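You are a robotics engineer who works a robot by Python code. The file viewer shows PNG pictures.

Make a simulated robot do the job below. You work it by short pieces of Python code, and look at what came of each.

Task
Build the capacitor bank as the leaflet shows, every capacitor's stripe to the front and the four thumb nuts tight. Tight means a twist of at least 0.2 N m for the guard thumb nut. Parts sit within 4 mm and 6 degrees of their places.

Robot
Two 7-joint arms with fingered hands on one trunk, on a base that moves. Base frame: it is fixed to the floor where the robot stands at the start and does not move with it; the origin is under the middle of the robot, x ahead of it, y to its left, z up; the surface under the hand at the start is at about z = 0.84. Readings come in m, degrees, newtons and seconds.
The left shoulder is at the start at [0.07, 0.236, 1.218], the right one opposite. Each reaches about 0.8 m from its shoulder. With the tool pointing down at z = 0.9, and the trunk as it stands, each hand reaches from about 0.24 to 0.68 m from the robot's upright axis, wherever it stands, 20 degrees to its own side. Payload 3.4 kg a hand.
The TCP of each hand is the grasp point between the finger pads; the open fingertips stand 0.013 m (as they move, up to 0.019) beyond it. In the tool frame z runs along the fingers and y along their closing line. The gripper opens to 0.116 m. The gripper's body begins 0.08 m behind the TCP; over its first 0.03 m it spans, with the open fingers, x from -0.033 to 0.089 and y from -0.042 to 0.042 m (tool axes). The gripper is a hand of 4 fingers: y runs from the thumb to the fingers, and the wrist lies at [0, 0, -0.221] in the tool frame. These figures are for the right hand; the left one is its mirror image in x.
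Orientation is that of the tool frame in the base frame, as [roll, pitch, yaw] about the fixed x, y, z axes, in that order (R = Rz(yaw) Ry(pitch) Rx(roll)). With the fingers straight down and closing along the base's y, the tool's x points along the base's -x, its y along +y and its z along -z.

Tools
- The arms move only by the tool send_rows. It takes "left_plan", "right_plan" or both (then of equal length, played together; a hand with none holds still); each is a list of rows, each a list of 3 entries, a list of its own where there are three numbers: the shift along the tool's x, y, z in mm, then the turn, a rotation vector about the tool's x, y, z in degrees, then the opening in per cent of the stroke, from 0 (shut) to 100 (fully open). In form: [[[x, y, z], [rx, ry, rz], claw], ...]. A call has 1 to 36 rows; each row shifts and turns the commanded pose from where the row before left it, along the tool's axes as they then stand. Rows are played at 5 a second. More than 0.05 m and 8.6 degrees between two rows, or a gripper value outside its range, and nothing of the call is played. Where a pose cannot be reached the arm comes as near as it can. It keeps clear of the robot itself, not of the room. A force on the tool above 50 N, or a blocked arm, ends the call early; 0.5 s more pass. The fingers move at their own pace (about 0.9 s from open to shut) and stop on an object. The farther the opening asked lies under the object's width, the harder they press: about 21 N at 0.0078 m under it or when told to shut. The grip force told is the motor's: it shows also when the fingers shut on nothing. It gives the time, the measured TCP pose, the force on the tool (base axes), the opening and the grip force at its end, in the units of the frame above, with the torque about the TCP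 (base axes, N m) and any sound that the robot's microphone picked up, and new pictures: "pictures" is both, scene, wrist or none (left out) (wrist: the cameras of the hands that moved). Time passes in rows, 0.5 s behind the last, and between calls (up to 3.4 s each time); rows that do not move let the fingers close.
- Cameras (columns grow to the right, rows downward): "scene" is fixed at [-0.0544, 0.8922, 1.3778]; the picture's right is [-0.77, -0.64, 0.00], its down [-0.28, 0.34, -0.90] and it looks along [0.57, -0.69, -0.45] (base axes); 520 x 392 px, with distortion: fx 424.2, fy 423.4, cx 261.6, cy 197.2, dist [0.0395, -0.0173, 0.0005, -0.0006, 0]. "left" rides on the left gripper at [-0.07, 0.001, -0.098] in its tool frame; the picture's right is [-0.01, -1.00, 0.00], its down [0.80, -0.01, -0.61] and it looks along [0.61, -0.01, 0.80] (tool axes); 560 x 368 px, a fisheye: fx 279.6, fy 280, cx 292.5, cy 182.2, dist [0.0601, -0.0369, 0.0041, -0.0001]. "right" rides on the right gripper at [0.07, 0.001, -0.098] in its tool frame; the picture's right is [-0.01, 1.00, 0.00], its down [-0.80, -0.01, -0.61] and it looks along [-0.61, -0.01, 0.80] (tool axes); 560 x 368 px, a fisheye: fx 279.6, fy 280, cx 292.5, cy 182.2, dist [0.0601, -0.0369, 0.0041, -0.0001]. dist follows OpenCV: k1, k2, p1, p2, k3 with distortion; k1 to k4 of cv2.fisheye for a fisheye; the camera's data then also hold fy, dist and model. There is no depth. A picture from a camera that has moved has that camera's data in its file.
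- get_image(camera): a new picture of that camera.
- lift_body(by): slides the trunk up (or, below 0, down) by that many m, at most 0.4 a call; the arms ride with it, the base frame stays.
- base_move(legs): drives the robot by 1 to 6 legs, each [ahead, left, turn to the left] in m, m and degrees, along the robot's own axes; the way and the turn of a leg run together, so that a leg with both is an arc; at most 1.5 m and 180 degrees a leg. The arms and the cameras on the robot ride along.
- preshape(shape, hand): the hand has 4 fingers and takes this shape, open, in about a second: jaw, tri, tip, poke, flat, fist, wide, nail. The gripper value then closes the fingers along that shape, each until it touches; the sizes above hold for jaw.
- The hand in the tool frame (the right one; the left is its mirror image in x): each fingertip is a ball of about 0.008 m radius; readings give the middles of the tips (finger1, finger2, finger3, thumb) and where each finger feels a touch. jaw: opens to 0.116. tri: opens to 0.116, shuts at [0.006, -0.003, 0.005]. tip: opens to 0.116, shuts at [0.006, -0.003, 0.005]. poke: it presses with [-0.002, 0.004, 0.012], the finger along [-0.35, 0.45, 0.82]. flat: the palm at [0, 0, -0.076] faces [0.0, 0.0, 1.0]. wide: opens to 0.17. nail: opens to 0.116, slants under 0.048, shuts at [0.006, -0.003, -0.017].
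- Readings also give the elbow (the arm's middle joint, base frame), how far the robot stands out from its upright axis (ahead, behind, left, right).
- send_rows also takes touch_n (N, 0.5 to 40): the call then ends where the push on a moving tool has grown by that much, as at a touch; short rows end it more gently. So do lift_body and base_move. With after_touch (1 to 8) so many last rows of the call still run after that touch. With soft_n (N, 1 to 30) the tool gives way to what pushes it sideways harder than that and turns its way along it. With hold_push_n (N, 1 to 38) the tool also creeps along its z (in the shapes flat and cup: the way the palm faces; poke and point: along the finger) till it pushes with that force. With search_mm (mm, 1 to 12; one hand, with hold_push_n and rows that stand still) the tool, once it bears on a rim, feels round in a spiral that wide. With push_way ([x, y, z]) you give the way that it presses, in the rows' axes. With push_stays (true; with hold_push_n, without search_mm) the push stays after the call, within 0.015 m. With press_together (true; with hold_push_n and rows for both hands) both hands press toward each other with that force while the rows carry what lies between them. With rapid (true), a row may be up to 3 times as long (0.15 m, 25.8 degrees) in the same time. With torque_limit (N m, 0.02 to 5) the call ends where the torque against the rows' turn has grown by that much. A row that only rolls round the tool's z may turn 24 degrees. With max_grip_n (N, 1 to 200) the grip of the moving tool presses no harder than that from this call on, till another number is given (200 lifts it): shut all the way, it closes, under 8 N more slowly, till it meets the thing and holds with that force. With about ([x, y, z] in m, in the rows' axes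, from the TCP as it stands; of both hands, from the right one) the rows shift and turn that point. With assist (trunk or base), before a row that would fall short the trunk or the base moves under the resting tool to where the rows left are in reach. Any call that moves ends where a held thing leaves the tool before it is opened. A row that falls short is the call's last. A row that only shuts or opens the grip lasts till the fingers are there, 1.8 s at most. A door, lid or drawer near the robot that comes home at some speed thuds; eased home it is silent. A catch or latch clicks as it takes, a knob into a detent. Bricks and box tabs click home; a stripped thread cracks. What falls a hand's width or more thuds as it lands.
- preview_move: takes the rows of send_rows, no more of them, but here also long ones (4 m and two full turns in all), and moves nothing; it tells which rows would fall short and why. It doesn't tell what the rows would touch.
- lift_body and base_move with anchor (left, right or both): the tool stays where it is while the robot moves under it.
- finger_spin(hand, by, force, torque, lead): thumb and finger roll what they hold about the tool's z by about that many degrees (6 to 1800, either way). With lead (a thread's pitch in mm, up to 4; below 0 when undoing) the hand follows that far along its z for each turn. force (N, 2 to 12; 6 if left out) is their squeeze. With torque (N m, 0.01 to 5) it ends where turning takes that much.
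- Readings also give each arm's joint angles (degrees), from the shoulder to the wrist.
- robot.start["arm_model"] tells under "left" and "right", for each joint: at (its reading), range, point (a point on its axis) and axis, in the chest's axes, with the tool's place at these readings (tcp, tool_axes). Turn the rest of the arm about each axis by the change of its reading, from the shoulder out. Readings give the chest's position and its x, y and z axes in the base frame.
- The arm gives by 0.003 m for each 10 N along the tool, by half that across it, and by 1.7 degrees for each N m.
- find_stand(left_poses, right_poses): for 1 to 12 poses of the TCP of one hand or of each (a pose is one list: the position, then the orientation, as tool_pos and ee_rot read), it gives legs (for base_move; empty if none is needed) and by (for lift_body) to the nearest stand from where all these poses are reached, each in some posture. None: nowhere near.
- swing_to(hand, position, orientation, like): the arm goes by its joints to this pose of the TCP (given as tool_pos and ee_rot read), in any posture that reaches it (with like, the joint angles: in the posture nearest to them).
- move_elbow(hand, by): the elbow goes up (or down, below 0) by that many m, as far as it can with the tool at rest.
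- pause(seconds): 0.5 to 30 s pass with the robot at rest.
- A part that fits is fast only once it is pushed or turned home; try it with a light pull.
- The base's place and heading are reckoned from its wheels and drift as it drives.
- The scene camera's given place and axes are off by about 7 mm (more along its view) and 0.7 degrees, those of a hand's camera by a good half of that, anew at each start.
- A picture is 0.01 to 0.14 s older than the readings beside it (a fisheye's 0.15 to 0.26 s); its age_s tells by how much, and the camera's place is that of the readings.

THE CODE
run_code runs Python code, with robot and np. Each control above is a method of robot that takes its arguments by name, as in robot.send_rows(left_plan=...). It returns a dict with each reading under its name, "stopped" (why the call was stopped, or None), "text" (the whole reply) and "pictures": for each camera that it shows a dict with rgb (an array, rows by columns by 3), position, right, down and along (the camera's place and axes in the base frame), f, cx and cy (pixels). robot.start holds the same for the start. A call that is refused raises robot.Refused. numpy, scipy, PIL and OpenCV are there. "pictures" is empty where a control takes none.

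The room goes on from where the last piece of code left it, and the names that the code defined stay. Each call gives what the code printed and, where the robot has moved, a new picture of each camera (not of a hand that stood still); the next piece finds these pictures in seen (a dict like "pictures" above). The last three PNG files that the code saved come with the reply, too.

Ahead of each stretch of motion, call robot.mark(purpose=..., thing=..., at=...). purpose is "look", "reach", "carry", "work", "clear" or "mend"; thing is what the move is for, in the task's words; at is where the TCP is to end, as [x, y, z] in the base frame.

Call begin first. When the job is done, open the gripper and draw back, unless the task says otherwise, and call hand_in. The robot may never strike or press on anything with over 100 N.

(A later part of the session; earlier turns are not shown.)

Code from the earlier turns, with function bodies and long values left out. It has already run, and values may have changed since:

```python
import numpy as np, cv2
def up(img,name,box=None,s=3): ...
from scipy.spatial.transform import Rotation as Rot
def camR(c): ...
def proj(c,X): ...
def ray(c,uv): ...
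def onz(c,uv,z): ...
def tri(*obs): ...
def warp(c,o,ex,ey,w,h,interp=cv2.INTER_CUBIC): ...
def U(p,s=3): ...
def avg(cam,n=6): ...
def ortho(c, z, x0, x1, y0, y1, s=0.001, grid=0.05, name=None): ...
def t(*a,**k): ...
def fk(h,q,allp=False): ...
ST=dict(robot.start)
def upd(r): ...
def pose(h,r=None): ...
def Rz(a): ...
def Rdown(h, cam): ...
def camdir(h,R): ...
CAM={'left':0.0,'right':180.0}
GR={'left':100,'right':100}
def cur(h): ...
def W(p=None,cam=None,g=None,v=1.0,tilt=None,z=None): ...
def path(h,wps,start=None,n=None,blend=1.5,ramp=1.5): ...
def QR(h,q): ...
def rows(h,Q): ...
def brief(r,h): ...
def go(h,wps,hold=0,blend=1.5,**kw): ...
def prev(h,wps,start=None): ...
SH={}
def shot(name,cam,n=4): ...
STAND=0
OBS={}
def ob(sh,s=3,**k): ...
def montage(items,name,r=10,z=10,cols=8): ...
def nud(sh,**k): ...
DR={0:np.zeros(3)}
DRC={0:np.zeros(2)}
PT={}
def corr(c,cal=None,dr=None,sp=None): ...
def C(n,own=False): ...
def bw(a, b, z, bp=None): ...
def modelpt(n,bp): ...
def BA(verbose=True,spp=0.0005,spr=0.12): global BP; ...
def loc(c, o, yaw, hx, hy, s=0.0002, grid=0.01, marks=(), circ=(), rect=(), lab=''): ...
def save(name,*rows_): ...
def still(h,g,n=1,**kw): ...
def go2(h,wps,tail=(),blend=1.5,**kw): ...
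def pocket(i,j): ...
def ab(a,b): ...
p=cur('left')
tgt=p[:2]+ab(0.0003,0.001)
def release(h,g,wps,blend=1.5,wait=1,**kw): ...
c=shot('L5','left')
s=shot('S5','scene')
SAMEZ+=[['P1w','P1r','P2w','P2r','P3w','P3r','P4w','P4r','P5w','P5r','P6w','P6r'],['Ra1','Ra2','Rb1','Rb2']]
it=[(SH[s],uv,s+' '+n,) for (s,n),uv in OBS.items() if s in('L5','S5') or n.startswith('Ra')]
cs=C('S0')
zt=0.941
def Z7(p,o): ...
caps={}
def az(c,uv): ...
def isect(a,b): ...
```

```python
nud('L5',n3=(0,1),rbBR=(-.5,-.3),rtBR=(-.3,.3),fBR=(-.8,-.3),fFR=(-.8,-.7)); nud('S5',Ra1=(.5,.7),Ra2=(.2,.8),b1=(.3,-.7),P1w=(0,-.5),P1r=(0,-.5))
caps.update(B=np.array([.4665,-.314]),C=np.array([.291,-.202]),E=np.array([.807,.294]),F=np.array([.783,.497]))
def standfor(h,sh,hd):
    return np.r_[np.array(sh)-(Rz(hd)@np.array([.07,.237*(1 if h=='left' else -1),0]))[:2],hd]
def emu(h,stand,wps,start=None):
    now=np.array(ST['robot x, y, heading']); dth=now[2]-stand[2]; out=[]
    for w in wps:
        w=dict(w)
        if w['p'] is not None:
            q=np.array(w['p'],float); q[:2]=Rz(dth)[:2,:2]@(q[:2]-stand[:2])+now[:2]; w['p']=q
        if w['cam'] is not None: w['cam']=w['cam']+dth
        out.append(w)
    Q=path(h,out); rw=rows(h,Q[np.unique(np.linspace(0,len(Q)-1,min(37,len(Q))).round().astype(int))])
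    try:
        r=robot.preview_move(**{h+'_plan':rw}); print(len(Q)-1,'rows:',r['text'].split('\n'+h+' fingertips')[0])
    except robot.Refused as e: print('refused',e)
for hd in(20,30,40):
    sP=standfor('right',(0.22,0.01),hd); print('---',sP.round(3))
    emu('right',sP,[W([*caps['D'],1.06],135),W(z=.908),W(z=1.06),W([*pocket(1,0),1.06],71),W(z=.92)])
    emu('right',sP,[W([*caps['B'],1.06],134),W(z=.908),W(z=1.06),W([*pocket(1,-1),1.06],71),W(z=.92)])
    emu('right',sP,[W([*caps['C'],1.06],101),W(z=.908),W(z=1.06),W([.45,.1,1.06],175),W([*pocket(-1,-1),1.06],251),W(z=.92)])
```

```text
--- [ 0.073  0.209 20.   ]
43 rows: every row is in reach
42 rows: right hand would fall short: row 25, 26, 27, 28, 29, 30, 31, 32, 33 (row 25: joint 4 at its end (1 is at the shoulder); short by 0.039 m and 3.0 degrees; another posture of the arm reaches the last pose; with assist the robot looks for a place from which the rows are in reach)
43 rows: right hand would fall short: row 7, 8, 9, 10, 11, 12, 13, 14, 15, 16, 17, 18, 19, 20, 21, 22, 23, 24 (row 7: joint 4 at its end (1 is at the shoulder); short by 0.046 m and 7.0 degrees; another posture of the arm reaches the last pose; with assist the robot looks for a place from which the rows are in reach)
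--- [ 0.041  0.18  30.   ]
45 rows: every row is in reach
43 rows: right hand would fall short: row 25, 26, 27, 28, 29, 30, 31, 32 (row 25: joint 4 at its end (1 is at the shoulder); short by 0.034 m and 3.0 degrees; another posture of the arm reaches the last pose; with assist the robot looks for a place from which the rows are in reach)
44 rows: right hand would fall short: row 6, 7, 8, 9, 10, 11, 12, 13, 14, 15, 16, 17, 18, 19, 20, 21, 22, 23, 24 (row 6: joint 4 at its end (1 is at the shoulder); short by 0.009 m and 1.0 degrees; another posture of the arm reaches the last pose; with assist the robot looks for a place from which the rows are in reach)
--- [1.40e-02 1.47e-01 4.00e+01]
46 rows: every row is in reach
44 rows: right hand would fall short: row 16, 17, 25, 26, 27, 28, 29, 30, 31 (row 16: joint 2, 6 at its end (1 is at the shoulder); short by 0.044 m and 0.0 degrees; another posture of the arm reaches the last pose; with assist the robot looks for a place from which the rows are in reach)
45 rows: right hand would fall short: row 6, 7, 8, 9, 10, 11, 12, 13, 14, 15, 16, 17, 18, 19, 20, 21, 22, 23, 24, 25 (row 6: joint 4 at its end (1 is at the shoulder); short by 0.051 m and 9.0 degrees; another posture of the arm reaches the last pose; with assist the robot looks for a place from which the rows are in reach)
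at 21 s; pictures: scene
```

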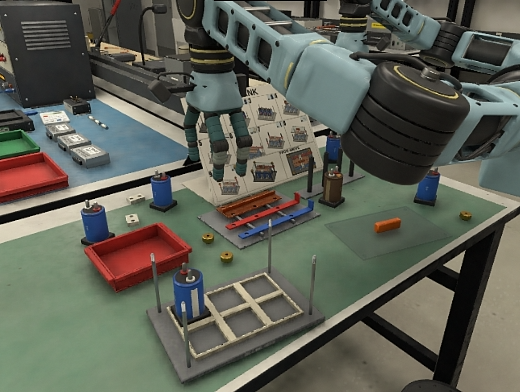

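```python
for j4 in (2,20,30,40,130,135,140,144):
    T,Rt,pts,axs=fk('right',[0,0,0,j4,0,0,0],True); print(j4,np.linalg.norm(pts[5]-pts[1]).round(3),end='; ')
print()
for sh,hd in(((0.2,0.04),25),((0.2,0.04),32),((0.22,0.05),28),((0.2,0.02),28)):
    sP=standfor('right',sh,hd); print('---',sh,sP.round(3))
    emu('right',sP,[W([*caps['D'],1.06],135),W(z=.908),W(z=1.06),W([.55,.05,1.06],105),W([*pocket(1,0),1.06],71),W(z=.92)])
    emu('right',sP,[W([.55,0.0,1.06],120),W([*caps['B'],1.06],134),W(z=.908),W(z=1.06),W([.53,-.1,1.06],115),W([.52,.15,1.06],95),W([*pocket(1,-1),1.06],71),W(z=.92)])
    emu('right',sP,[W([.52,0.0,1.06],120),W([.43,-.17,1.06],110),W([*caps['C'],1.06],101),W(z=.908),W(z=1.06),W([.43,-.17,1.06],125),W([.52,.0,1.06],160),W([.48,.22,1.06],205),W([*pocket(-1,-1),1.06],251),W(z=.92)])
```

```text
2 0.578; 20 0.578; 30 0.572; 40 0.562; 130 0.297; 135 0.275; 140 0.253; 144 0.235; 
--- (0.2, 0.04) [ 0.036  0.225 25.   ]
45 rows: every row is in reach
46 rows: every row is in reach
48 rows: right hand would fall short: row 14, 15, 16, 17, 18, 19, 20 (row 14: joint 2, 6 at its end (1 is at the shoulder); short by 0.073 m and 4.0 degrees; another posture of the arm reaches the last pose; with assist the robot looks for a place from which the rows are in reach)
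--- (0.2, 0.04) [1.50e-02 2.04e-01 3.20e+01]
46 rows: every row is in reach
46 rows: every row is in reach
49 rows: right hand would fall short: row 13, 14, 15, 16, 17, 18, 19, 20, 21 (row 13: joint 2, 6 at its end (1 is at the shoulder); short by 0.032 m and 2.0 degrees; another posture of the arm reaches the last pose; with assist the robot looks for a place from which the rows are in reach)
--- (0.22, 0.05) [ 0.047  0.226 28.   ]
45 rows: every row is in reach
46 rows: every row is in reach
48 rows: right hand would fall short: row 13, 14, 15, 16, 17, 18, 19, 20 (row 13: joint 2, 6 at its end (1 is at the shoulder); short by 0.018 m and 1.0 degrees; another posture of the arm reaches the last pose; with assist the robot looks for a place from which the rows are in reach)
--- (0.2, 0.02) [2.70e-02 1.96e-01 2.80e+01]
45 rows: every row is in reach
46 rows: every row is in reach
48 rows: right hand would fall short: row 14, 15, 16, 17, 18, 19, 20 (row 14: joint 2, 6 at its end (1 is at the shoulder); short by 0.078 m and 5.0 degrees; another posture of the arm reaches the last pose; with assist the robot looks for a place from which the rows are in reach)
at 21 s; pictures: scene
```

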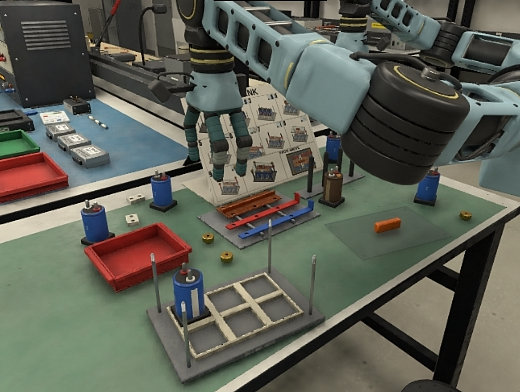

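```python
def emu(h,stand,wps,dz=0):
    now=np.array(ST['robot x, y, heading']); dth=now[2]-stand[2]; out=[]
    for w in wps:
        w=dict(w)
        if w['p'] is not None:
            q=np.array(w['p'],float); q[:2]=Rz(dth)[:2,:2]@(q[:2]-stand[:2])+now[:2]; q[2]-=dz; w['p']=q
        if w['z'] is not None: w['z']=w['z']-dz
        if w['cam'] is not None: w['cam']=w['cam']+dth
        out.append(w)
    Q=path(h,out); rw=rows(h,Q[np.unique(np.linspace(0,len(Q)-1,min(37,len(Q))).round().astype(int))])
    try:
        r=robot.preview_move(**{h+'_plan':rw}); print(len(Q)-1,'rows:',r['text'].split('\n'+h+' fingertips')[0].split('; another')[0].split('; with assist')[0])
    except robot.Refused as e: print('refused',e)
for sh,hd,dz in(((0.22,0.05),28,0),((0.22,0.05),28,0.05),((0.22,0.06),20,0.05),((0.22,0.06),15,0.0),((0.21,0.06),15,0.04)):
    sP=standfor('right',sh,hd); print('---',sh,sP.round(3),dz)
    emu('right',sP,[W([*caps['D'],1.06],135),W(z=.908),W(z=1.06),W([.55,.05,1.06],105),W([*pocket(1,0),1.06],71),W(z=.92)],dz)
    emu('right',sP,[W([.52,0.0,1.06],120),W([.43,-.17,1.04],110),W([*caps['C'],1.0],101),W(z=.908),W(z=.96),W([.43,-.17,1.04],125),W([.52,.0,1.06],160),W([.48,.22,1.06],205),W([*pocket(-1,-1),1.06],251),W(z=.92)],dz)
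print('here')
for dz in (0,.05,.1):
    emu('right',np.array([0,0,0.]),[W([*caps['C'],1.0],101),W(z=.908),W(z=.96),W([.43,-.17,1.06],125)],dz)
```

```text
--- (0.22, 0.05) [ 0.047  0.226 28.   ] 0
45 rows: every row is in reach
45 rows: right hand would fall short: row 14, 15, 16, 17, 18, 19, 20 (row 14: joint 2, 6 at its end (1 is at the shoulder); short by 0.075 m and 5.0 degrees
--- (0.22, 0.05) [ 0.047  0.226 28.   ] 0.05
45 rows: every row is in reach
45 rows: right hand would fall short: row 14, 15, 16, 17, 18, 19, 20 (row 14: joint 2 at its end (1 is at the shoulder); short by 0.086 m and 6.0 degrees
--- (0.22, 0.06) [ 0.073  0.259 20.   ] 0.05
44 rows: every row is in reach
44 rows: right hand would fall short: row 13, 14, 15, 16, 17, 18, 19 (row 13: joint 2 at its end (1 is at the shoulder); short by 0.003 m and 0.0 degrees
--- (0.22, 0.06) [ 0.091  0.271 15.   ] 0.0
44 rows: every row is in reach
44 rows: right hand would fall short: row 14, 15, 16, 17, 18 (row 14: joint 2 at its end (1 is at the shoulder); short by 0.04 m and 2.0 degrees
--- (0.21, 0.06) [ 0.081  0.271 15.   ] 0.04
44 rows: every row is in reach
44 rows: right hand would fall short: row 14, 15, 16, 17 (row 14: joint 2 at its end (1 is at the shoulder); short by 0.032 m and 2.0 degrees
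here
19 rows: right hand would fall short: row 11 (row 11: joint 4 at its end (1 is at the shoulder); short by 0.015 m and 3.0 degrees
19 rows: right hand would fall short: row 11 (row 11: joint 4 at its end (1 is at the shoulder); short by 0.007 m and 1.0 degrees
19 rows: every row is in reach
at 21 s; pictures: scene
```

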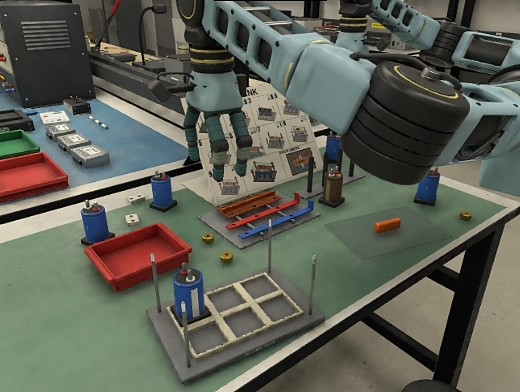

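```python
def r2w(p,Rm=None,st=None):
    st=STAND if st is None else st; dr=DR[st]; c0=np.r_[DRC[st],0]; Rd=Rot.from_rotvec([0,0,dr[2]]).as_matrix()
    q=Rd@(np.array(p)-c0)+c0+np.r_[dr[:2],0]
    return q if Rm is None else (q,Rd@Rm)
def w2r(p):
    dr=DR[STAND]; c0=np.r_[DRC[STAND],0]; Rd=Rot.from_rotvec([0,0,dr[2]]).as_matrix()
    return Rd.T@(np.array(p)-c0-np.r_[dr[:2],0])+c0
def pose(h,r=None):
    r=r or ST
    return r2w(np.array(r[h+'_tool_pos'],float),Rot.from_euler('xyz',r[h+'_ee_rot'],degrees=True).as_matrix())
def mark(purpose,thing,at): robot.mark(purpose=purpose,thing=thing,at=[round(float(v),3) for v in w2r(at)])
def here():
    x,y,hd=ST['robot x, y, heading']; return np.r_[r2w([x,y,0])[:2],hd+np.degrees(DR[STAND][2])]
def leg(a,b):
    # one leg from stand a to stand b; the way and the turn run together as an arc
    th=np.radians(b[2]-a[2]); d=Rz(-a[2])[:2,:2]@(np.array(b[:2])-np.array(a[:2]))
    return [round(float(d[0]),4),round(float(d[1]),4),round(float(b[2]-a[2]),2)]
def drive(legs,**kw):
    global STAND
    h0=ST['robot x, y, heading'][2]
    r=upd(robot.base_move(legs=legs,**kw)); x,y,hd=r['robot x, y, heading']
    for h in CAM: CAM[h]+=hd-h0
    q=r2w([x,y,0]); old=STAND; STAND=max(DR)+1; DRC[STAND]=np.array([x,y]); DR[STAND]=np.r_[q[:2]-[x,y],DR[old][2]]
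    print('stand',STAND,r['robot x, y, heading'],'stop',r['stopped'],'t',r['t'],'chest',r['chest position']); 
    known=('t:','left_','right_','trunk','robot x','stands','chest'); print([l for l in r['text'].split('\n') if not l.startswith(known)])
    return r
sM=np.array([0.0,0.22,0.])
emu('right',sM,[W([*caps['C'],1.01],101),W(z=.908),W(z=.96),W([.40,-.12,1.06],125)])
sP=standfor('right',(0.22,0.05),28)
emu('right',sP,[W([.52,0.05,1.06],150),W([.49,.25,1.06],205),W([*pocket(1,0),1.06],251),W(z=.92)])
```

```text
19 rows: every row is in reach
26 rows: every row is in reach
at 21 s; pictures: scene
```

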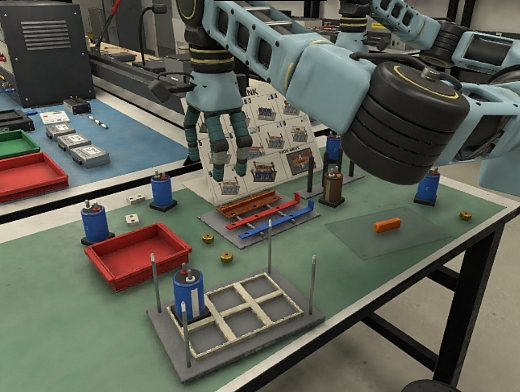

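```python
mark('reach','capacitor 2 (back row)',[*caps['C'],0.908])
r=drive([leg(here(),sM)])
print(cur('right'),cur('left'))
c=shot('R6','right'); s=shot('S6','scene'); c2=shot('L6','left')
up(c['rgb'],'a.png'); up(c2['rgb'],'b.png')
```

```text
stand 1 [-0.004, 0.2147, 0.3] stop None t 23.3 chest [0.0005, 0.2215, 1.2171]
[]
[ 4.65200000e-01  2.01100000e-01  1.14940000e+00  1.80300000e+02
 -9.99986292e-02 -5.23596383e-04  1.00000000e+02] [ 0.3941     0.7009     1.1383    71.5       -0.0951914 -0.2844971
 60.       ]
at 23 s; pictures: scene, right, left, a.png, b.png
```

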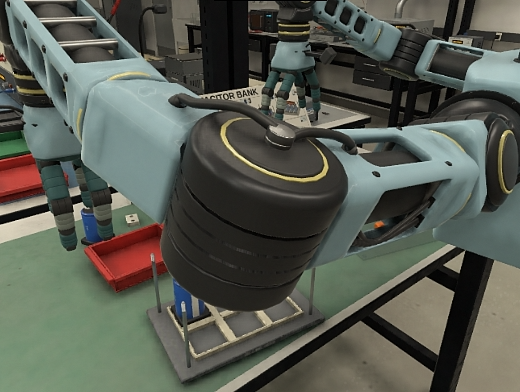

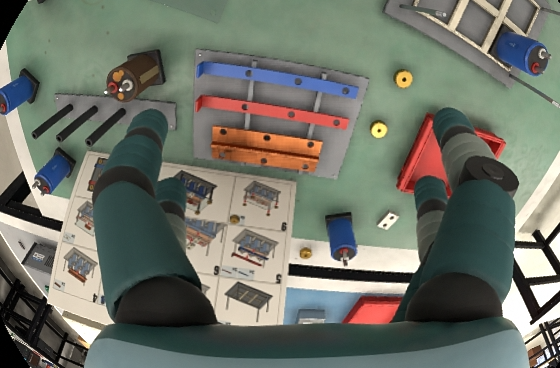

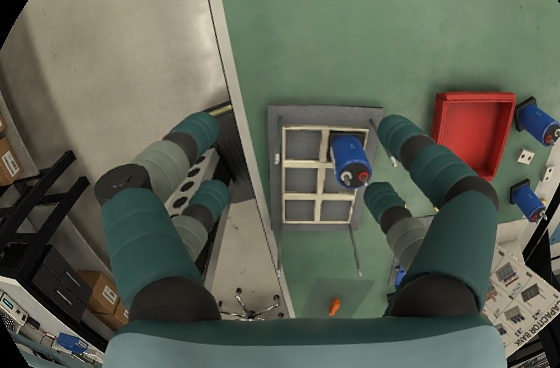

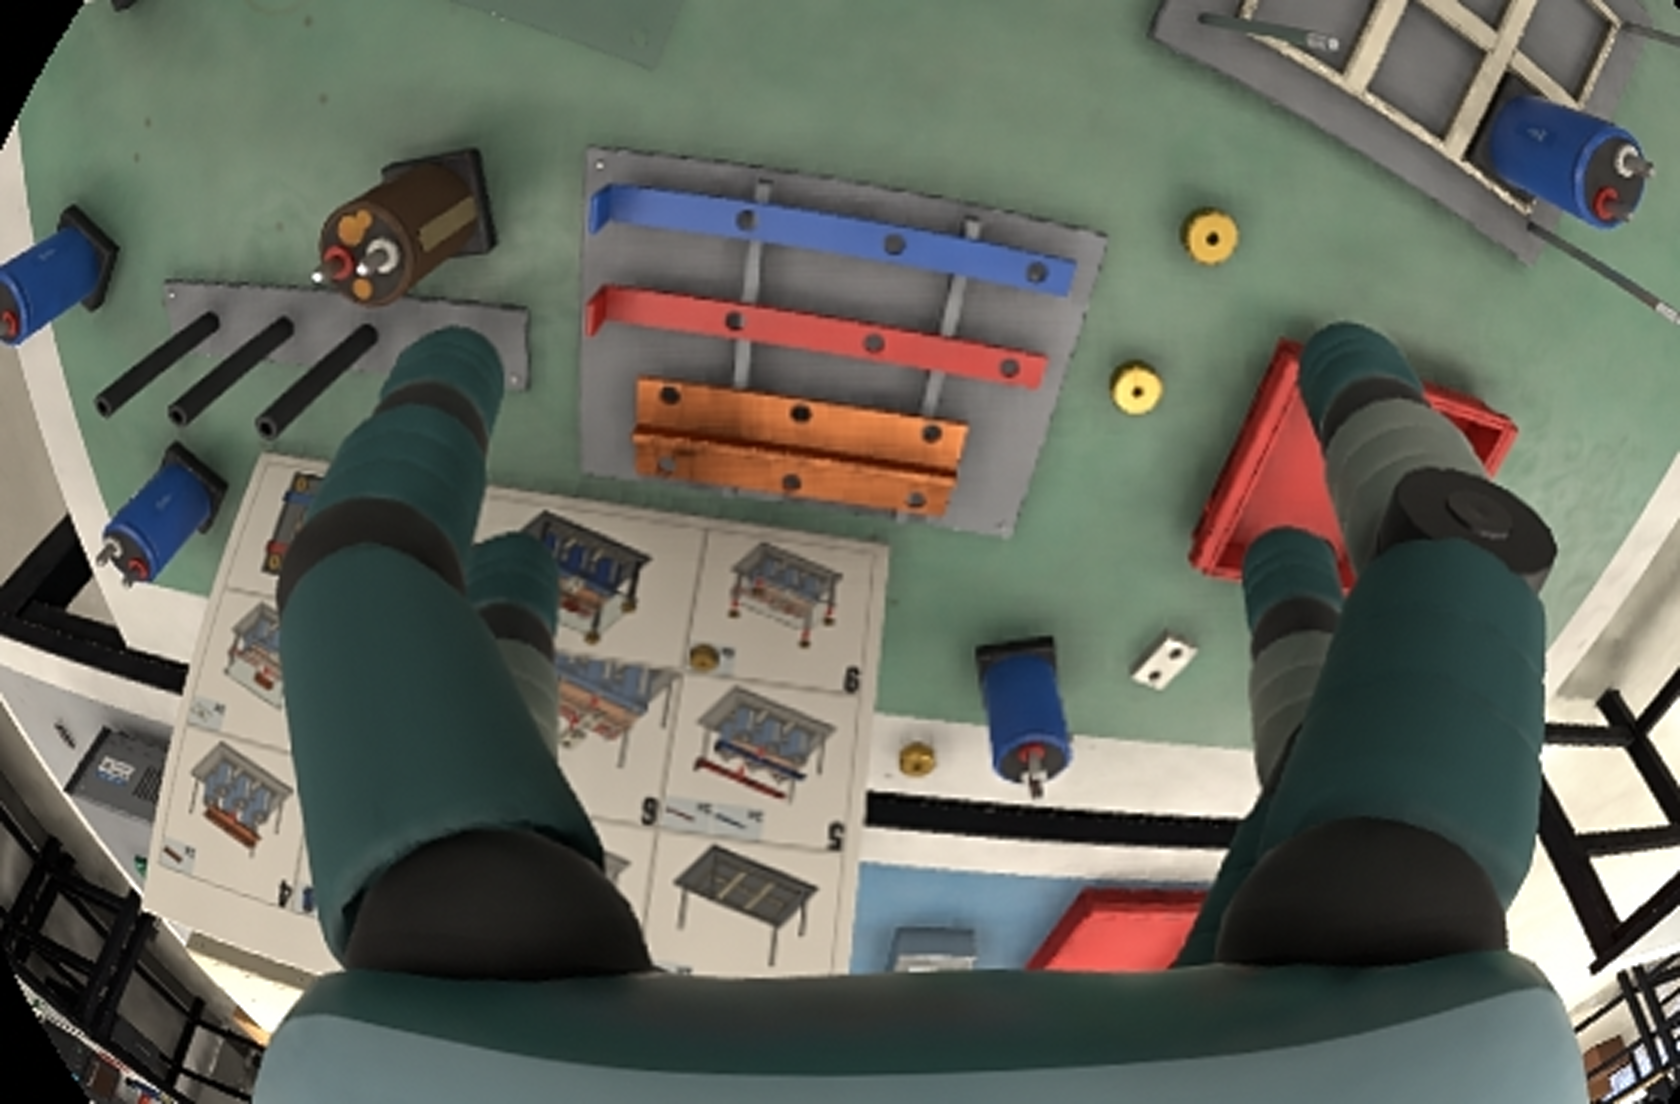

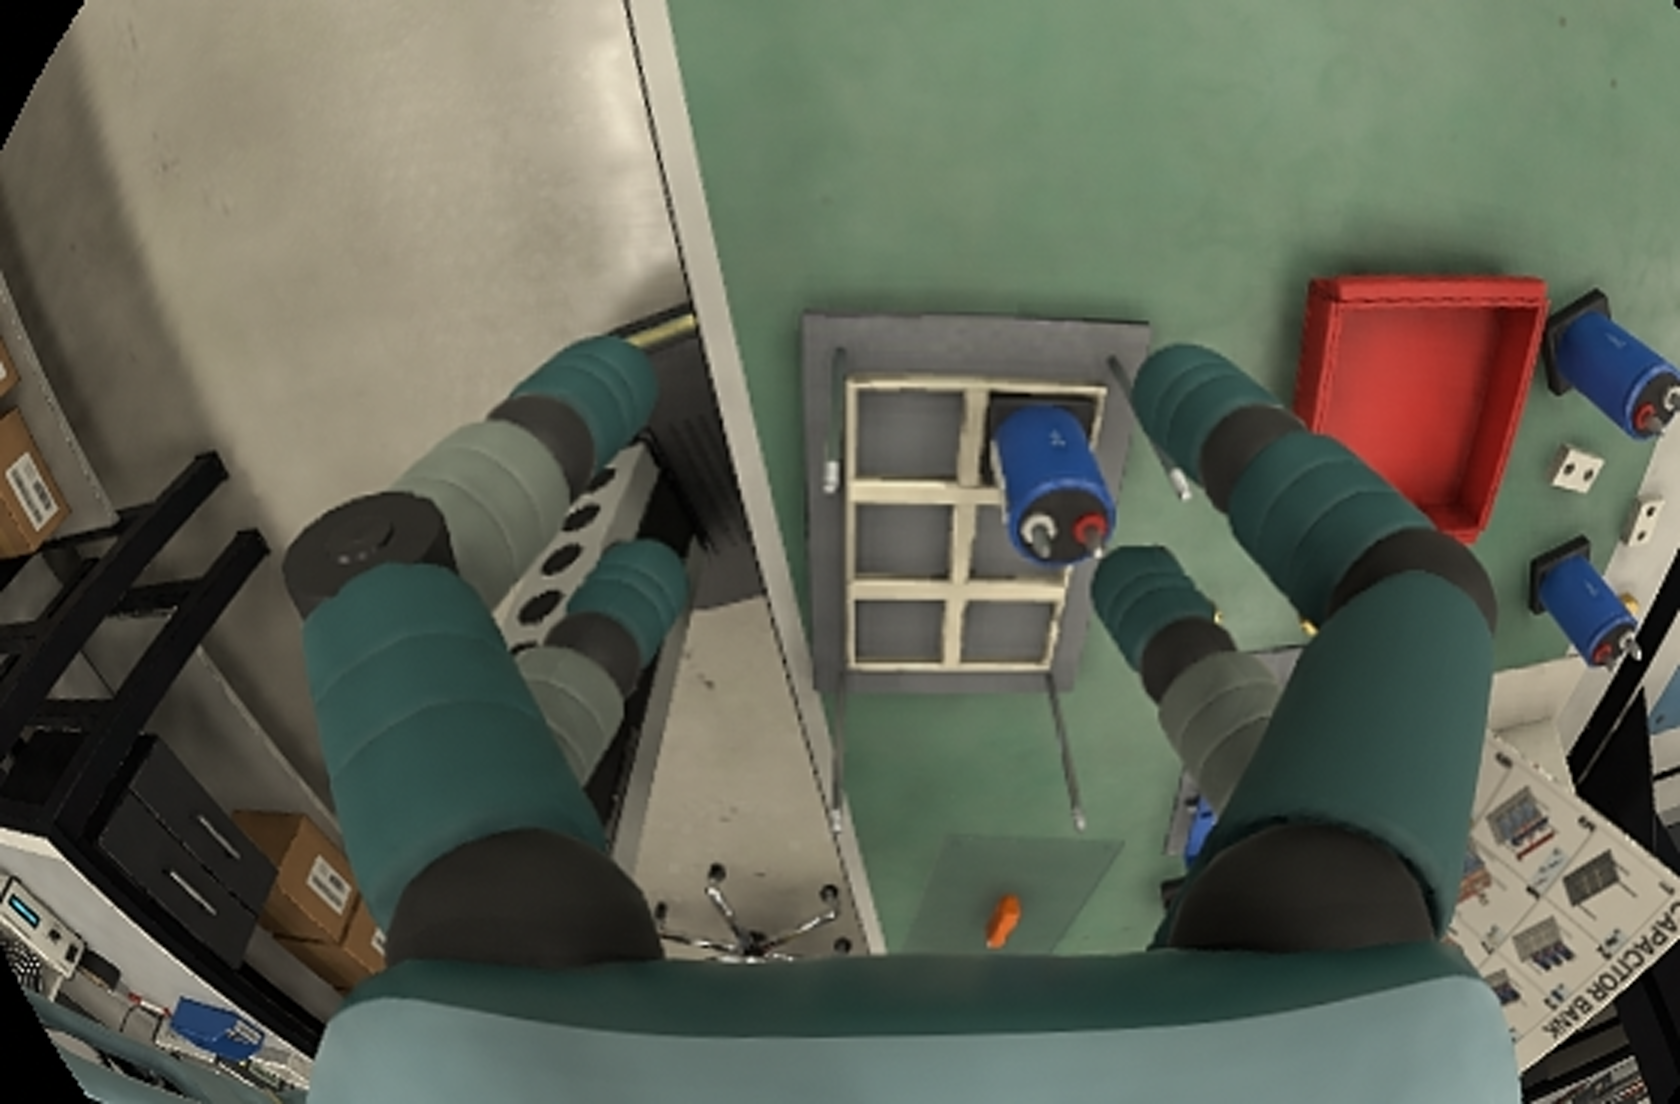

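```python
ob('R6',b1=(746,218),b2=(894,243),b3=(1037,271),r1=(734,320),r2=(874,343),r3=(1009,367),c1=(670,396),c2=(800,413),c3=(931,433),c4=(667,464),c5=(791,482),c6=(916,498),n1=(1212,239),n2=(1137,392),n4=(917,764),scr1=(599,163),scr3=(172,295),sp2=(267,430),sp3=(177,416),sp4=(104,408),Ra1=(1176,653),Ra2=(1154,675),rtBR=(1333,44),rbBR=(1205,19),rbBL=(1533,227),gh=(640,38),leafL=(889,547),P1w=(1650,169),P1r=(1625,215))
ob('L6',rbFL=(840,352),rtFL=(831,487),rbBL=(1112,360),rtBL=(1187,496),rbBR=(1051,678),rtBR=(1081,825),rtFR=(838,828),fFL=(845,374),fBL=(1107,386),fBR=(1051,671),fFR=(846,668),P1w=(1044,553),P1r=(1097,553),Ra1=(1571,468),Ra2=(1586,473),Rb1=(1647,507),Rb2=(1645,533))
ob('S5',Rb1=(396,597),Rb2=(418,589)); ob('S0',sp4=(1066,430)); ob('L1',n4=(866,953))
BA()
mark('reach','capacitor 2 (back row)',[*caps['C'],0.908])
r=go2('right',[W([.40,-.05,1.10],135,80),W([*caps['C'],1.02],101,62),W(z=1.005)])
c=shot('R7','right'); up(c['rgb'],'a.png')
```

```text
rms px 0.37 big [(('L1', 'n4'), [0.1, 1.4]), (('L4', 'rbBL'), [1.2, 0.3]), (('L5', 'rbFR'), [0.4, -1.2]), (('L6', 'rbBR'), [-0.4, -1.5]), (('L6', 'rtBR'), [0.1, 1.2]), (('L6', 'rtFR'), [-0.1, 1.3]), (('L6', 'fFL'), [0.4, 1.4]), (('S0', 'sp4'), [-1.2, -0.1])]
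left [-2.8 -1.5 -2. ] [-0.18  0.15 -0.03] +- [0.6 1.3 1.6] [0.07 0.11 0.12]
right [-1.9  1.7  2.5] [-0.05 -0.05  0.08] +- [1.2 1.6 1.8] [0.13 0.14 0.15]
scene [-10.   -1.6   4.8] [-0.32 -0.65 -0.7 ] +- [2.  2.2 2.1] [0.08 0.13 0.1 ]
BP [0.3726 0.4762] -19.04 [0.115  0.0697 0.8482 0.9728 0.1031 0.0667 0.8551] +- [0.5 0.5 2.5 0.3 0.2 2.1 2.1 0.3 0.2 2.1]
stand 1 [ 0.2 -1. ] -0.01
{'L0': [0.28, 0.08, 0.66, -0.05, -0.02, -0.0], 'L1': [-0.09, 0.15, -0.85, 0.03, -0.03, 0.05], 'L2': [-0.05, 0.04, 0.18, -0.1, -0.03, -0.04], 'L3': [-0.1, 0.04, 0.4, -0.06, 0.06, -0.03], 'L4': [0.11, -0.28, -0.29, 0.0, -0.06, 0.01], 'L5': [-0.32, 0.21, -0.31, 0.15, -0.09, 0.04], 'L6': [0.0, -0.24, 0.21, -0.09, 0.05, -0.02], 'R0': [0.08, -0.29, 0.11, -0.1, 0.01, -0.03], 'R6': [-0.0, 0.24, -0.13, 0.1, -0.01, 0.02]}
{'Aw': [0.423, 0.1888, 0.9403], 'Ar': [0.4202, 0.2129, 0.9402], 'b1': [0.502, 0.1351, 0.8558], 'b2': [0.5154, 0.2042, 0.8558], 'b3': [0.5284, 0.2729, 0.8558], 'r2': [0.5666, 0.1942, 0.8558], 'r3': [0.5796, 0.2627, 0.8558], 'c2': [0.6066, 0.1552, 0.8554], 'c3': [0.6187, 0.2245, 0.8554], 'c5': [0.6494, 0.1474, 0.8555], 'c6': [0.6612, 0.2167, 0.8555], 'scr1': [0.473, 0.0621, 0.8421], 'trayNL': [0.513, 0.311, 0.8394], 'gh': [0.4139, 0.088, 0.8402], 'sp1': [0.5637, -0.0349, 0.9477], 'sp2': [0.5529, -0.0942, 0.9477], 'sp3': [0.5414, -0.1532, 0.9478], 'scr3': [0.5074, -0.241, 0.8421], 'leafL': [0.7063, 0.2029, 0.8393], 'r1': [0.5533, 0.1248, 0.8558], 'c1': [0.5944, 0.0861, 0.8555], 'c4': [0.6369, 0.0784, 0.8555], 'n1': [0.5074, 0.3605, 0.8526], 'n2': [0.594, 0.3341, 0.8526], 'n3': [0.1764, -0.1724, 0.8526], 'P1w': [0.4161, 0.5347, 0.952], 'P1r': [0.4393, 0.5271, 0.9519], 'Ra1': [0.7945, 0.4004, 0.8468], 'Ra2': [0.8155, 0.3896, 0.8467], 'n4': [0.8991, 0.2229, 0.8526], 'sp4': [0.5307, -0.2127, 0.9477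], 'Rb1': [0.8948, 0.3348, 0.8467], 'Rb2': [0.899, 0.3086, 0.8467]}
right t 26.7 stop None pos [ 0.2889 -0.2034  1.0067] cam 101.0 tilt [0.16 0.23] F [0.0, -0.5, 0.4] T [-0.01, 0.03, 0.02] w 0.0714 gf 0.0 q [92.1, 112.1, -87.9, 132.1, 92.3, -93.7, 9.3]
    right joints allow a turn about the tool's z of: [160.0, -180.0]
at 27 s; pictures: scene, right, a.png
```

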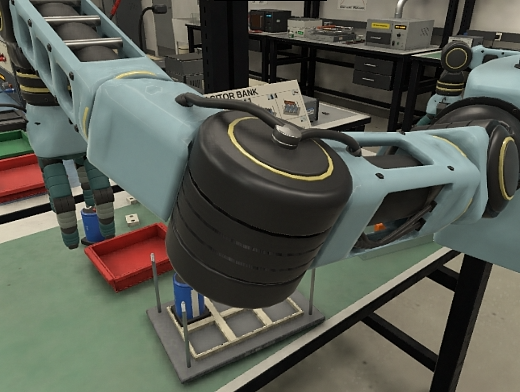

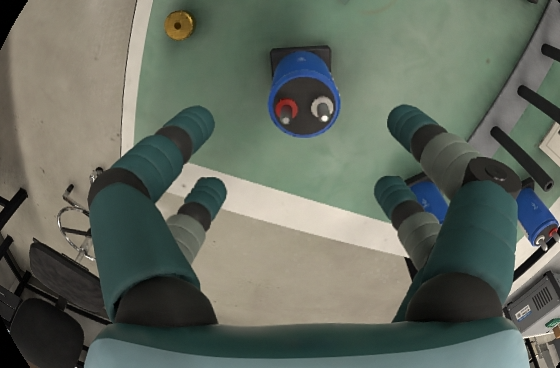

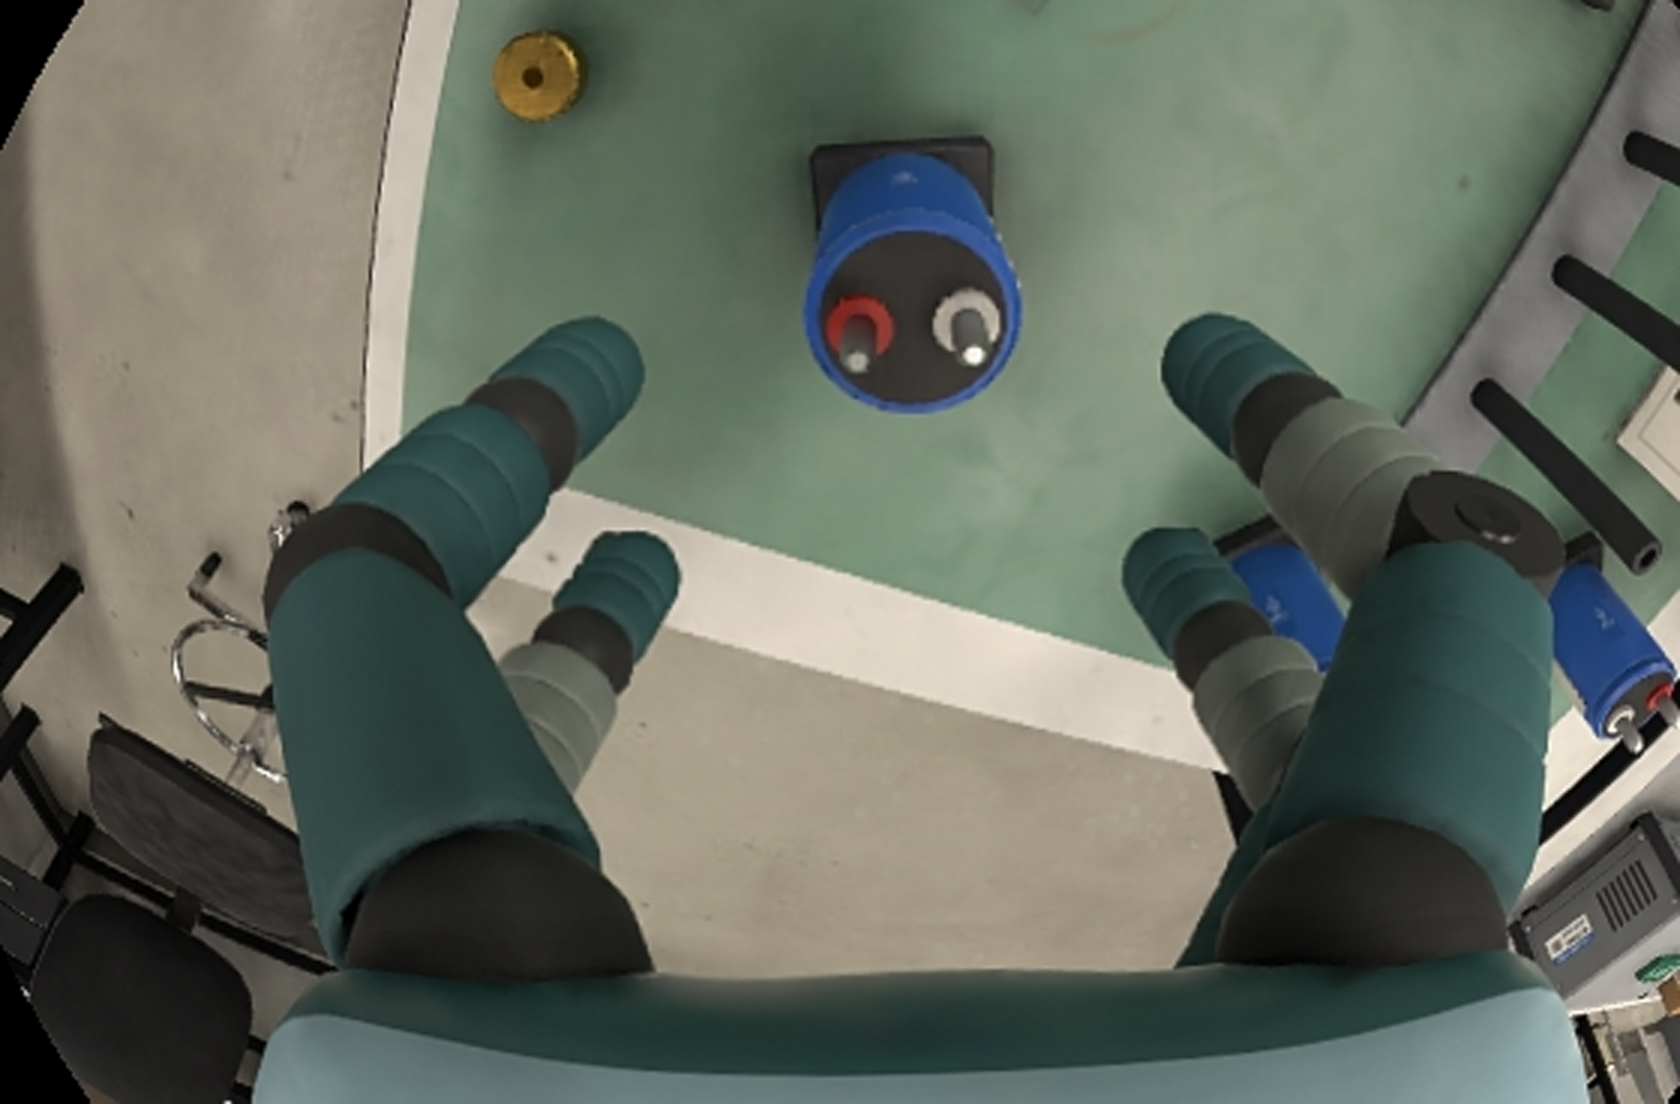

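```python
ob('R7',n3=(533,76),sp4=(1645,556),Cw=(974,354),Cr=(857,361)); ob('S0',7,Cw=(959+290*7,393+110*7),Cr=(1024+290*7,402+110*7))
SAMEZ[2]=['Aw','Ar','Bw','Br','Cw','Cr','Dw','Dr','Ew','Er','Fw','Fr']
BA(False)
ZT=0.838; ZS=0.940
def capfit(sh,w,r,foot=None,zs=None,name='a.png'):
    zs=zs or ZS; c=C(sh,1); a,b=onz(c,U(w),zs),onz(c,U(r),zs); m=(a+b)/2; d=a-b; ang=np.degrees(np.arctan2(d[1],d[0]))
    print('middle',m.round(4),'stripe',ang.round(1),'gap',np.linalg.norm(d).round(4))
    if foot:
        f1,f2=onz(c,U(foot[0]),zs-.102),onz(c,U(foot[1]),zs-.102); e=f1-f2; fa=np.degrees(np.arctan2(e[1],e[0])); fa=ang+((fa-ang+45)%90-45); print('foot',fa.round(1),'edge dist',np.abs(np.cross(e/np.linalg.norm(e),m-[0,0,.102]-f1)[2]).round(4)); ang=fa
    save(name,[loc(c,[*m[:2],zs-.102],ang,.04,.04,0.00016,rect=[(0,0,.0265,.0265)]),loc(c,[*m[:2],zs-.020],ang,.04,.04,0.00016,circ=[(0,0,.024)]),loc(c,[*m[:2],zs],ang,.04,.04,0.00016,marks=[(.012,0),(-.012,0)])])
    return m[:2],ang
m,ang=capfit('R7',(974,354),(857,361),((820,145),(982,135))); print(PT['Cw'],PT['Cr'],cur('right'))
```

```text
rms px 0.37 big [(('L0', 'Aw'), [-1.1, 0.3]), (('L0', 'rtFR'), [0.4, 1.1]), (('L1', 'n4'), [0.1, 1.3]), (('L4', 'rbBL'), [1.3, 0.3]), (('L5', 'rbFR'), [0.4, -1.2]), (('L6', 'rbBR'), [-0.4, -1.6]), (('L6', 'rtBR'), [0.1, 1.2]), (('L6', 'rtFR'), [-0.0, 1.2]), (('L6', 'fFL'), [0.4, 1.5]), (('S0', 'sp4'), [-1.1, 0.1])]
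left [-3.4 -1.9 -2. ] [-0.2   0.21 -0.09] +- [0.5 1.3 1.6] [0.06 0.09 0.09]
right [-3.5  1.9  2.3] [-0.06 -0.01  0.01] +- [0.9 1.4 1.7] [0.13 0.12 0.11]
scene [-9.5 -1.   2.5] [-0.29 -0.67 -0.79] +- [1.6 2.1 1.7] [0.08 0.1  0.08]
BP [0.3721 0.4764] -18.97 [0.1154 0.0699 0.8472 0.9722 0.1034 0.0669 0.8542] +- [0.4 0.4 1.9 0.2 0.2 2.1 2.  0.2 0.2 2.1]
stand 1 [-0.4  0.4] -0.06
middle [ 0.2937 -0.2102  0.94  ] stripe 14.7 gap 0.0245
foot 14.6 edge dist 0.0278
[ 0.30573096 -0.20736193  0.93922686] [ 0.28196319 -0.21358007  0.93923314] [  0.2880035   -0.20224578   1.0067     100.93870802   0.15841423
   0.23431767  62.        ]
at 27 s; pictures: a.png
```

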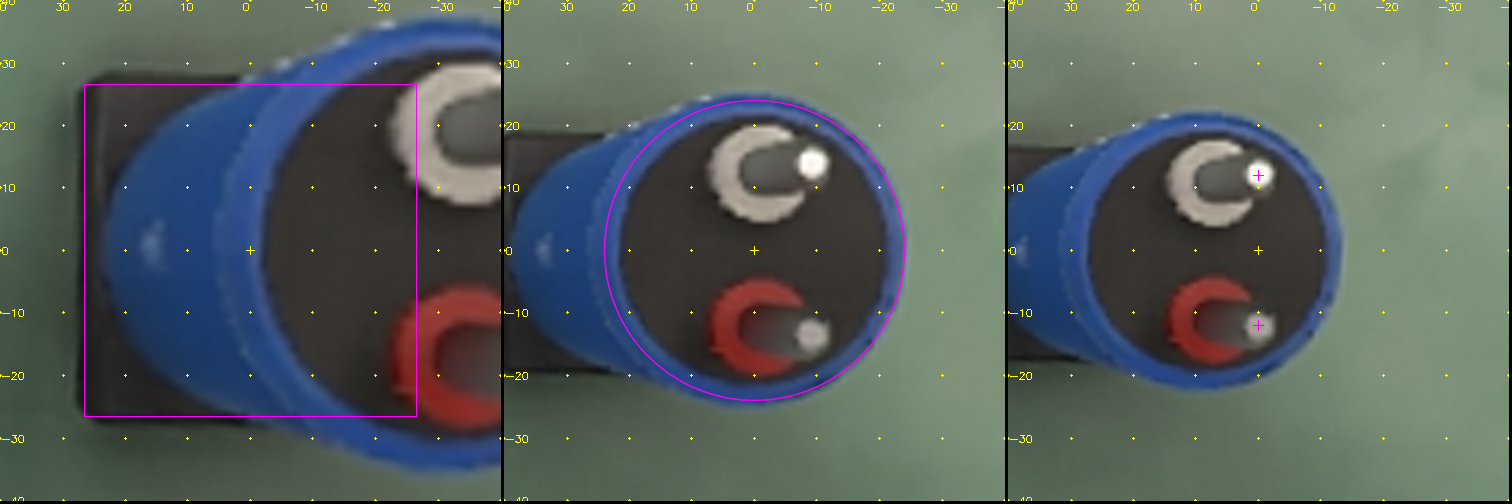

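```python
def grabcap(h,m,cam):
    r=go2(h,[W([*m,0.97],cam,60,v=.7),W(z=0.908,v=.5)],tail=[60,0,0],max_grip_n=15)
    t=np.array(r[h+'_fingertips']); print(t.round(4).tolist(),'middle',t.mean(0).round(4)); return r
r=grabcap('right',m,ang+90)
c=shot('R8','right'); up(c['rgb'],'a.png',s=2)
zpick=cur('right')[2]
```

```text
right t 31.1 stop None pos [ 0.2942 -0.2119  0.9066] cam 104.7 tilt [-0.24 -0.27] F [0.4, -1.0, -0.5] T [0.04, -0.02, -0.03] w 0.0355 gf 10.9 q [81.0, 108.3, -100.2, 127.6, 80.2, -73.3, 6.0]
    right_mean force: [0.1, -0.28, -0.02] | right_touch: [[0.0157, 0.021, 0.0038], [-0.0139, 0.0162, 0.0038], [-0.0143, -0.0169, 0.0039], [0.0166, -0.0218, 0.0041]] | right joints allow a turn about the tool's z of: [160.0, -170.0]
[[0.019, 0.0265, 0.0043], [-0.0191, 0.0204, 0.0044], [-0.0192, -0.0207, 0.0045], [0.0192, -0.0272, 0.004]] middle [-0.     -0.0003  0.0043]
at 31 s; pictures: scene, right, a.png
```

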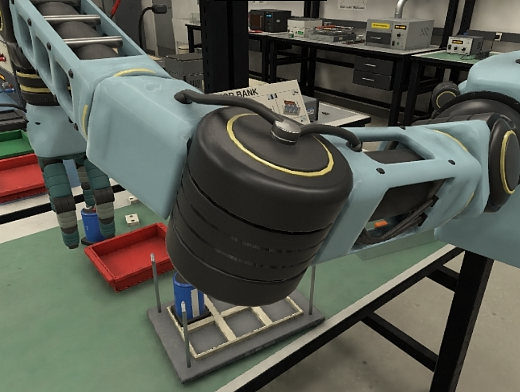

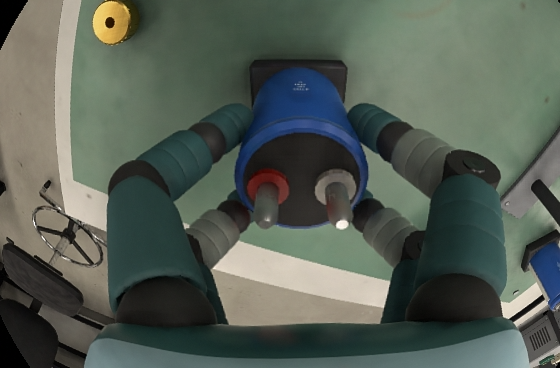

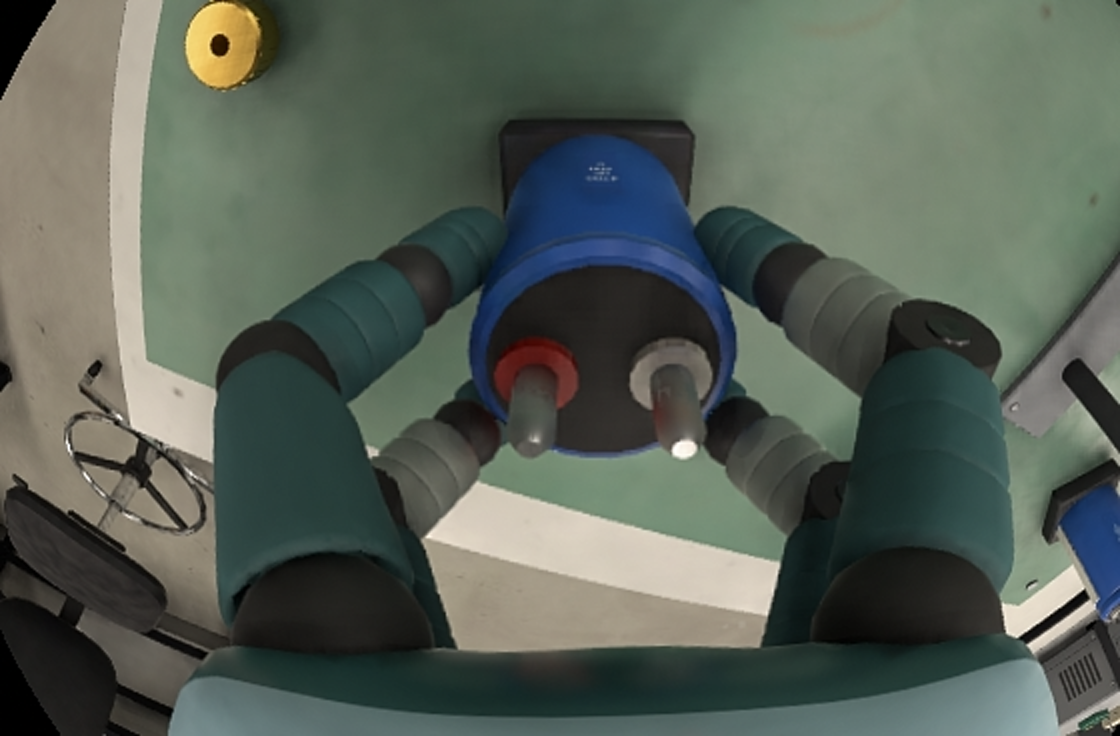

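```python
g=robot.get_image(camera='right'); print(g['text'][:1500]); print(g.keys())
CAMOFF={'left':np.array([-0.07,0.001,-0.098]),'right':np.array([0.07,0.001,-0.098])}
for n in('L0','L1','L2','L3','L4','L5','L6','R0','R6','R7','R8'):
    c=SH[n]; h=c['cam']; st=c['st']; p=np.array(st[h+'_tool_pos']); Rm=Rot.from_euler('xyz',st[h+'_ee_rot'],degrees=True).as_matrix()
    print(n,(Rm.T@(c['position']-p)*1000).round(1),(Rm.T@camR(c)).round(4).T.tolist())
```

```text
taken
dict_keys(['stopped', 'text', 'taken', 'pictures'])
L0 [-70.7   0.7 -97.7] [[-0.0098, -1.0, 0.0017], [0.7957, -0.0089, -0.6057], [0.6056, -0.0045, 0.7957]]
L1 [-68.6  -0.  -99.9] [[-0.0096, -0.9999, 0.0013], [0.7952, -0.0084, -0.6063], [0.6062, -0.0048, 0.7953]]
L2 [-69.7   0.2 -98.3] [[-0.0108, -1.0, -0.0027], [0.7947, -0.0068, -0.6071], [0.607, -0.0087, 0.7946]]
L3 [-71.9  -0.1 -99. ] [[-0.0087, -0.9999, 0.0002], [0.7956, -0.007, -0.6058], [0.6058, -0.0051, 0.7956]]
L4 [-70.3  -0.2 -97.9] [[-0.0089, -0.9999, 0.0005], [0.794, -0.0073, -0.6078], [0.6077, -0.0051, 0.7941]]
L5 [-70.9  -0.8 -97.4] [[-0.008, -0.9999, 0.0007], [0.7935, -0.0068, -0.6087], [0.6085, -0.0043, 0.7936]]
L6 [-70.5   0.4 -97. ] [[-0.009, -0.9999, 0.0005], [0.7938, -0.0075, -0.6083], [0.6082, -0.0051, 0.7938]]
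R0 [ 66.9  -2.  -97.1] [[-0.0091, 1.0, -0.0016], [-0.7962, -0.0084, -0.6051], [-0.605, -0.0042, 0.7962]]
R6 [ 70.1   0.2 -97.7] [[-0.0094, 1.0, 0.0029], [-0.7964, -0.0057, -0.6048], [-0.6048, -0.008, 0.7963]]
R7 [ 67.3   1.1 -95. ] [[-0.0084, 1.0, 0.001], [-0.7937, -0.006, -0.6084], [-0.6084, -0.0058, 0.7936]]
R8 [ 68.5   2.3 -98.1] [[-0.0099, 1.0, -0.0014], [-0.7952, -0.0087, -0.6063], [-0.6063, -0.0049, 0.7953]]
at 31 s; pictures: none, as the robot has not moved
```

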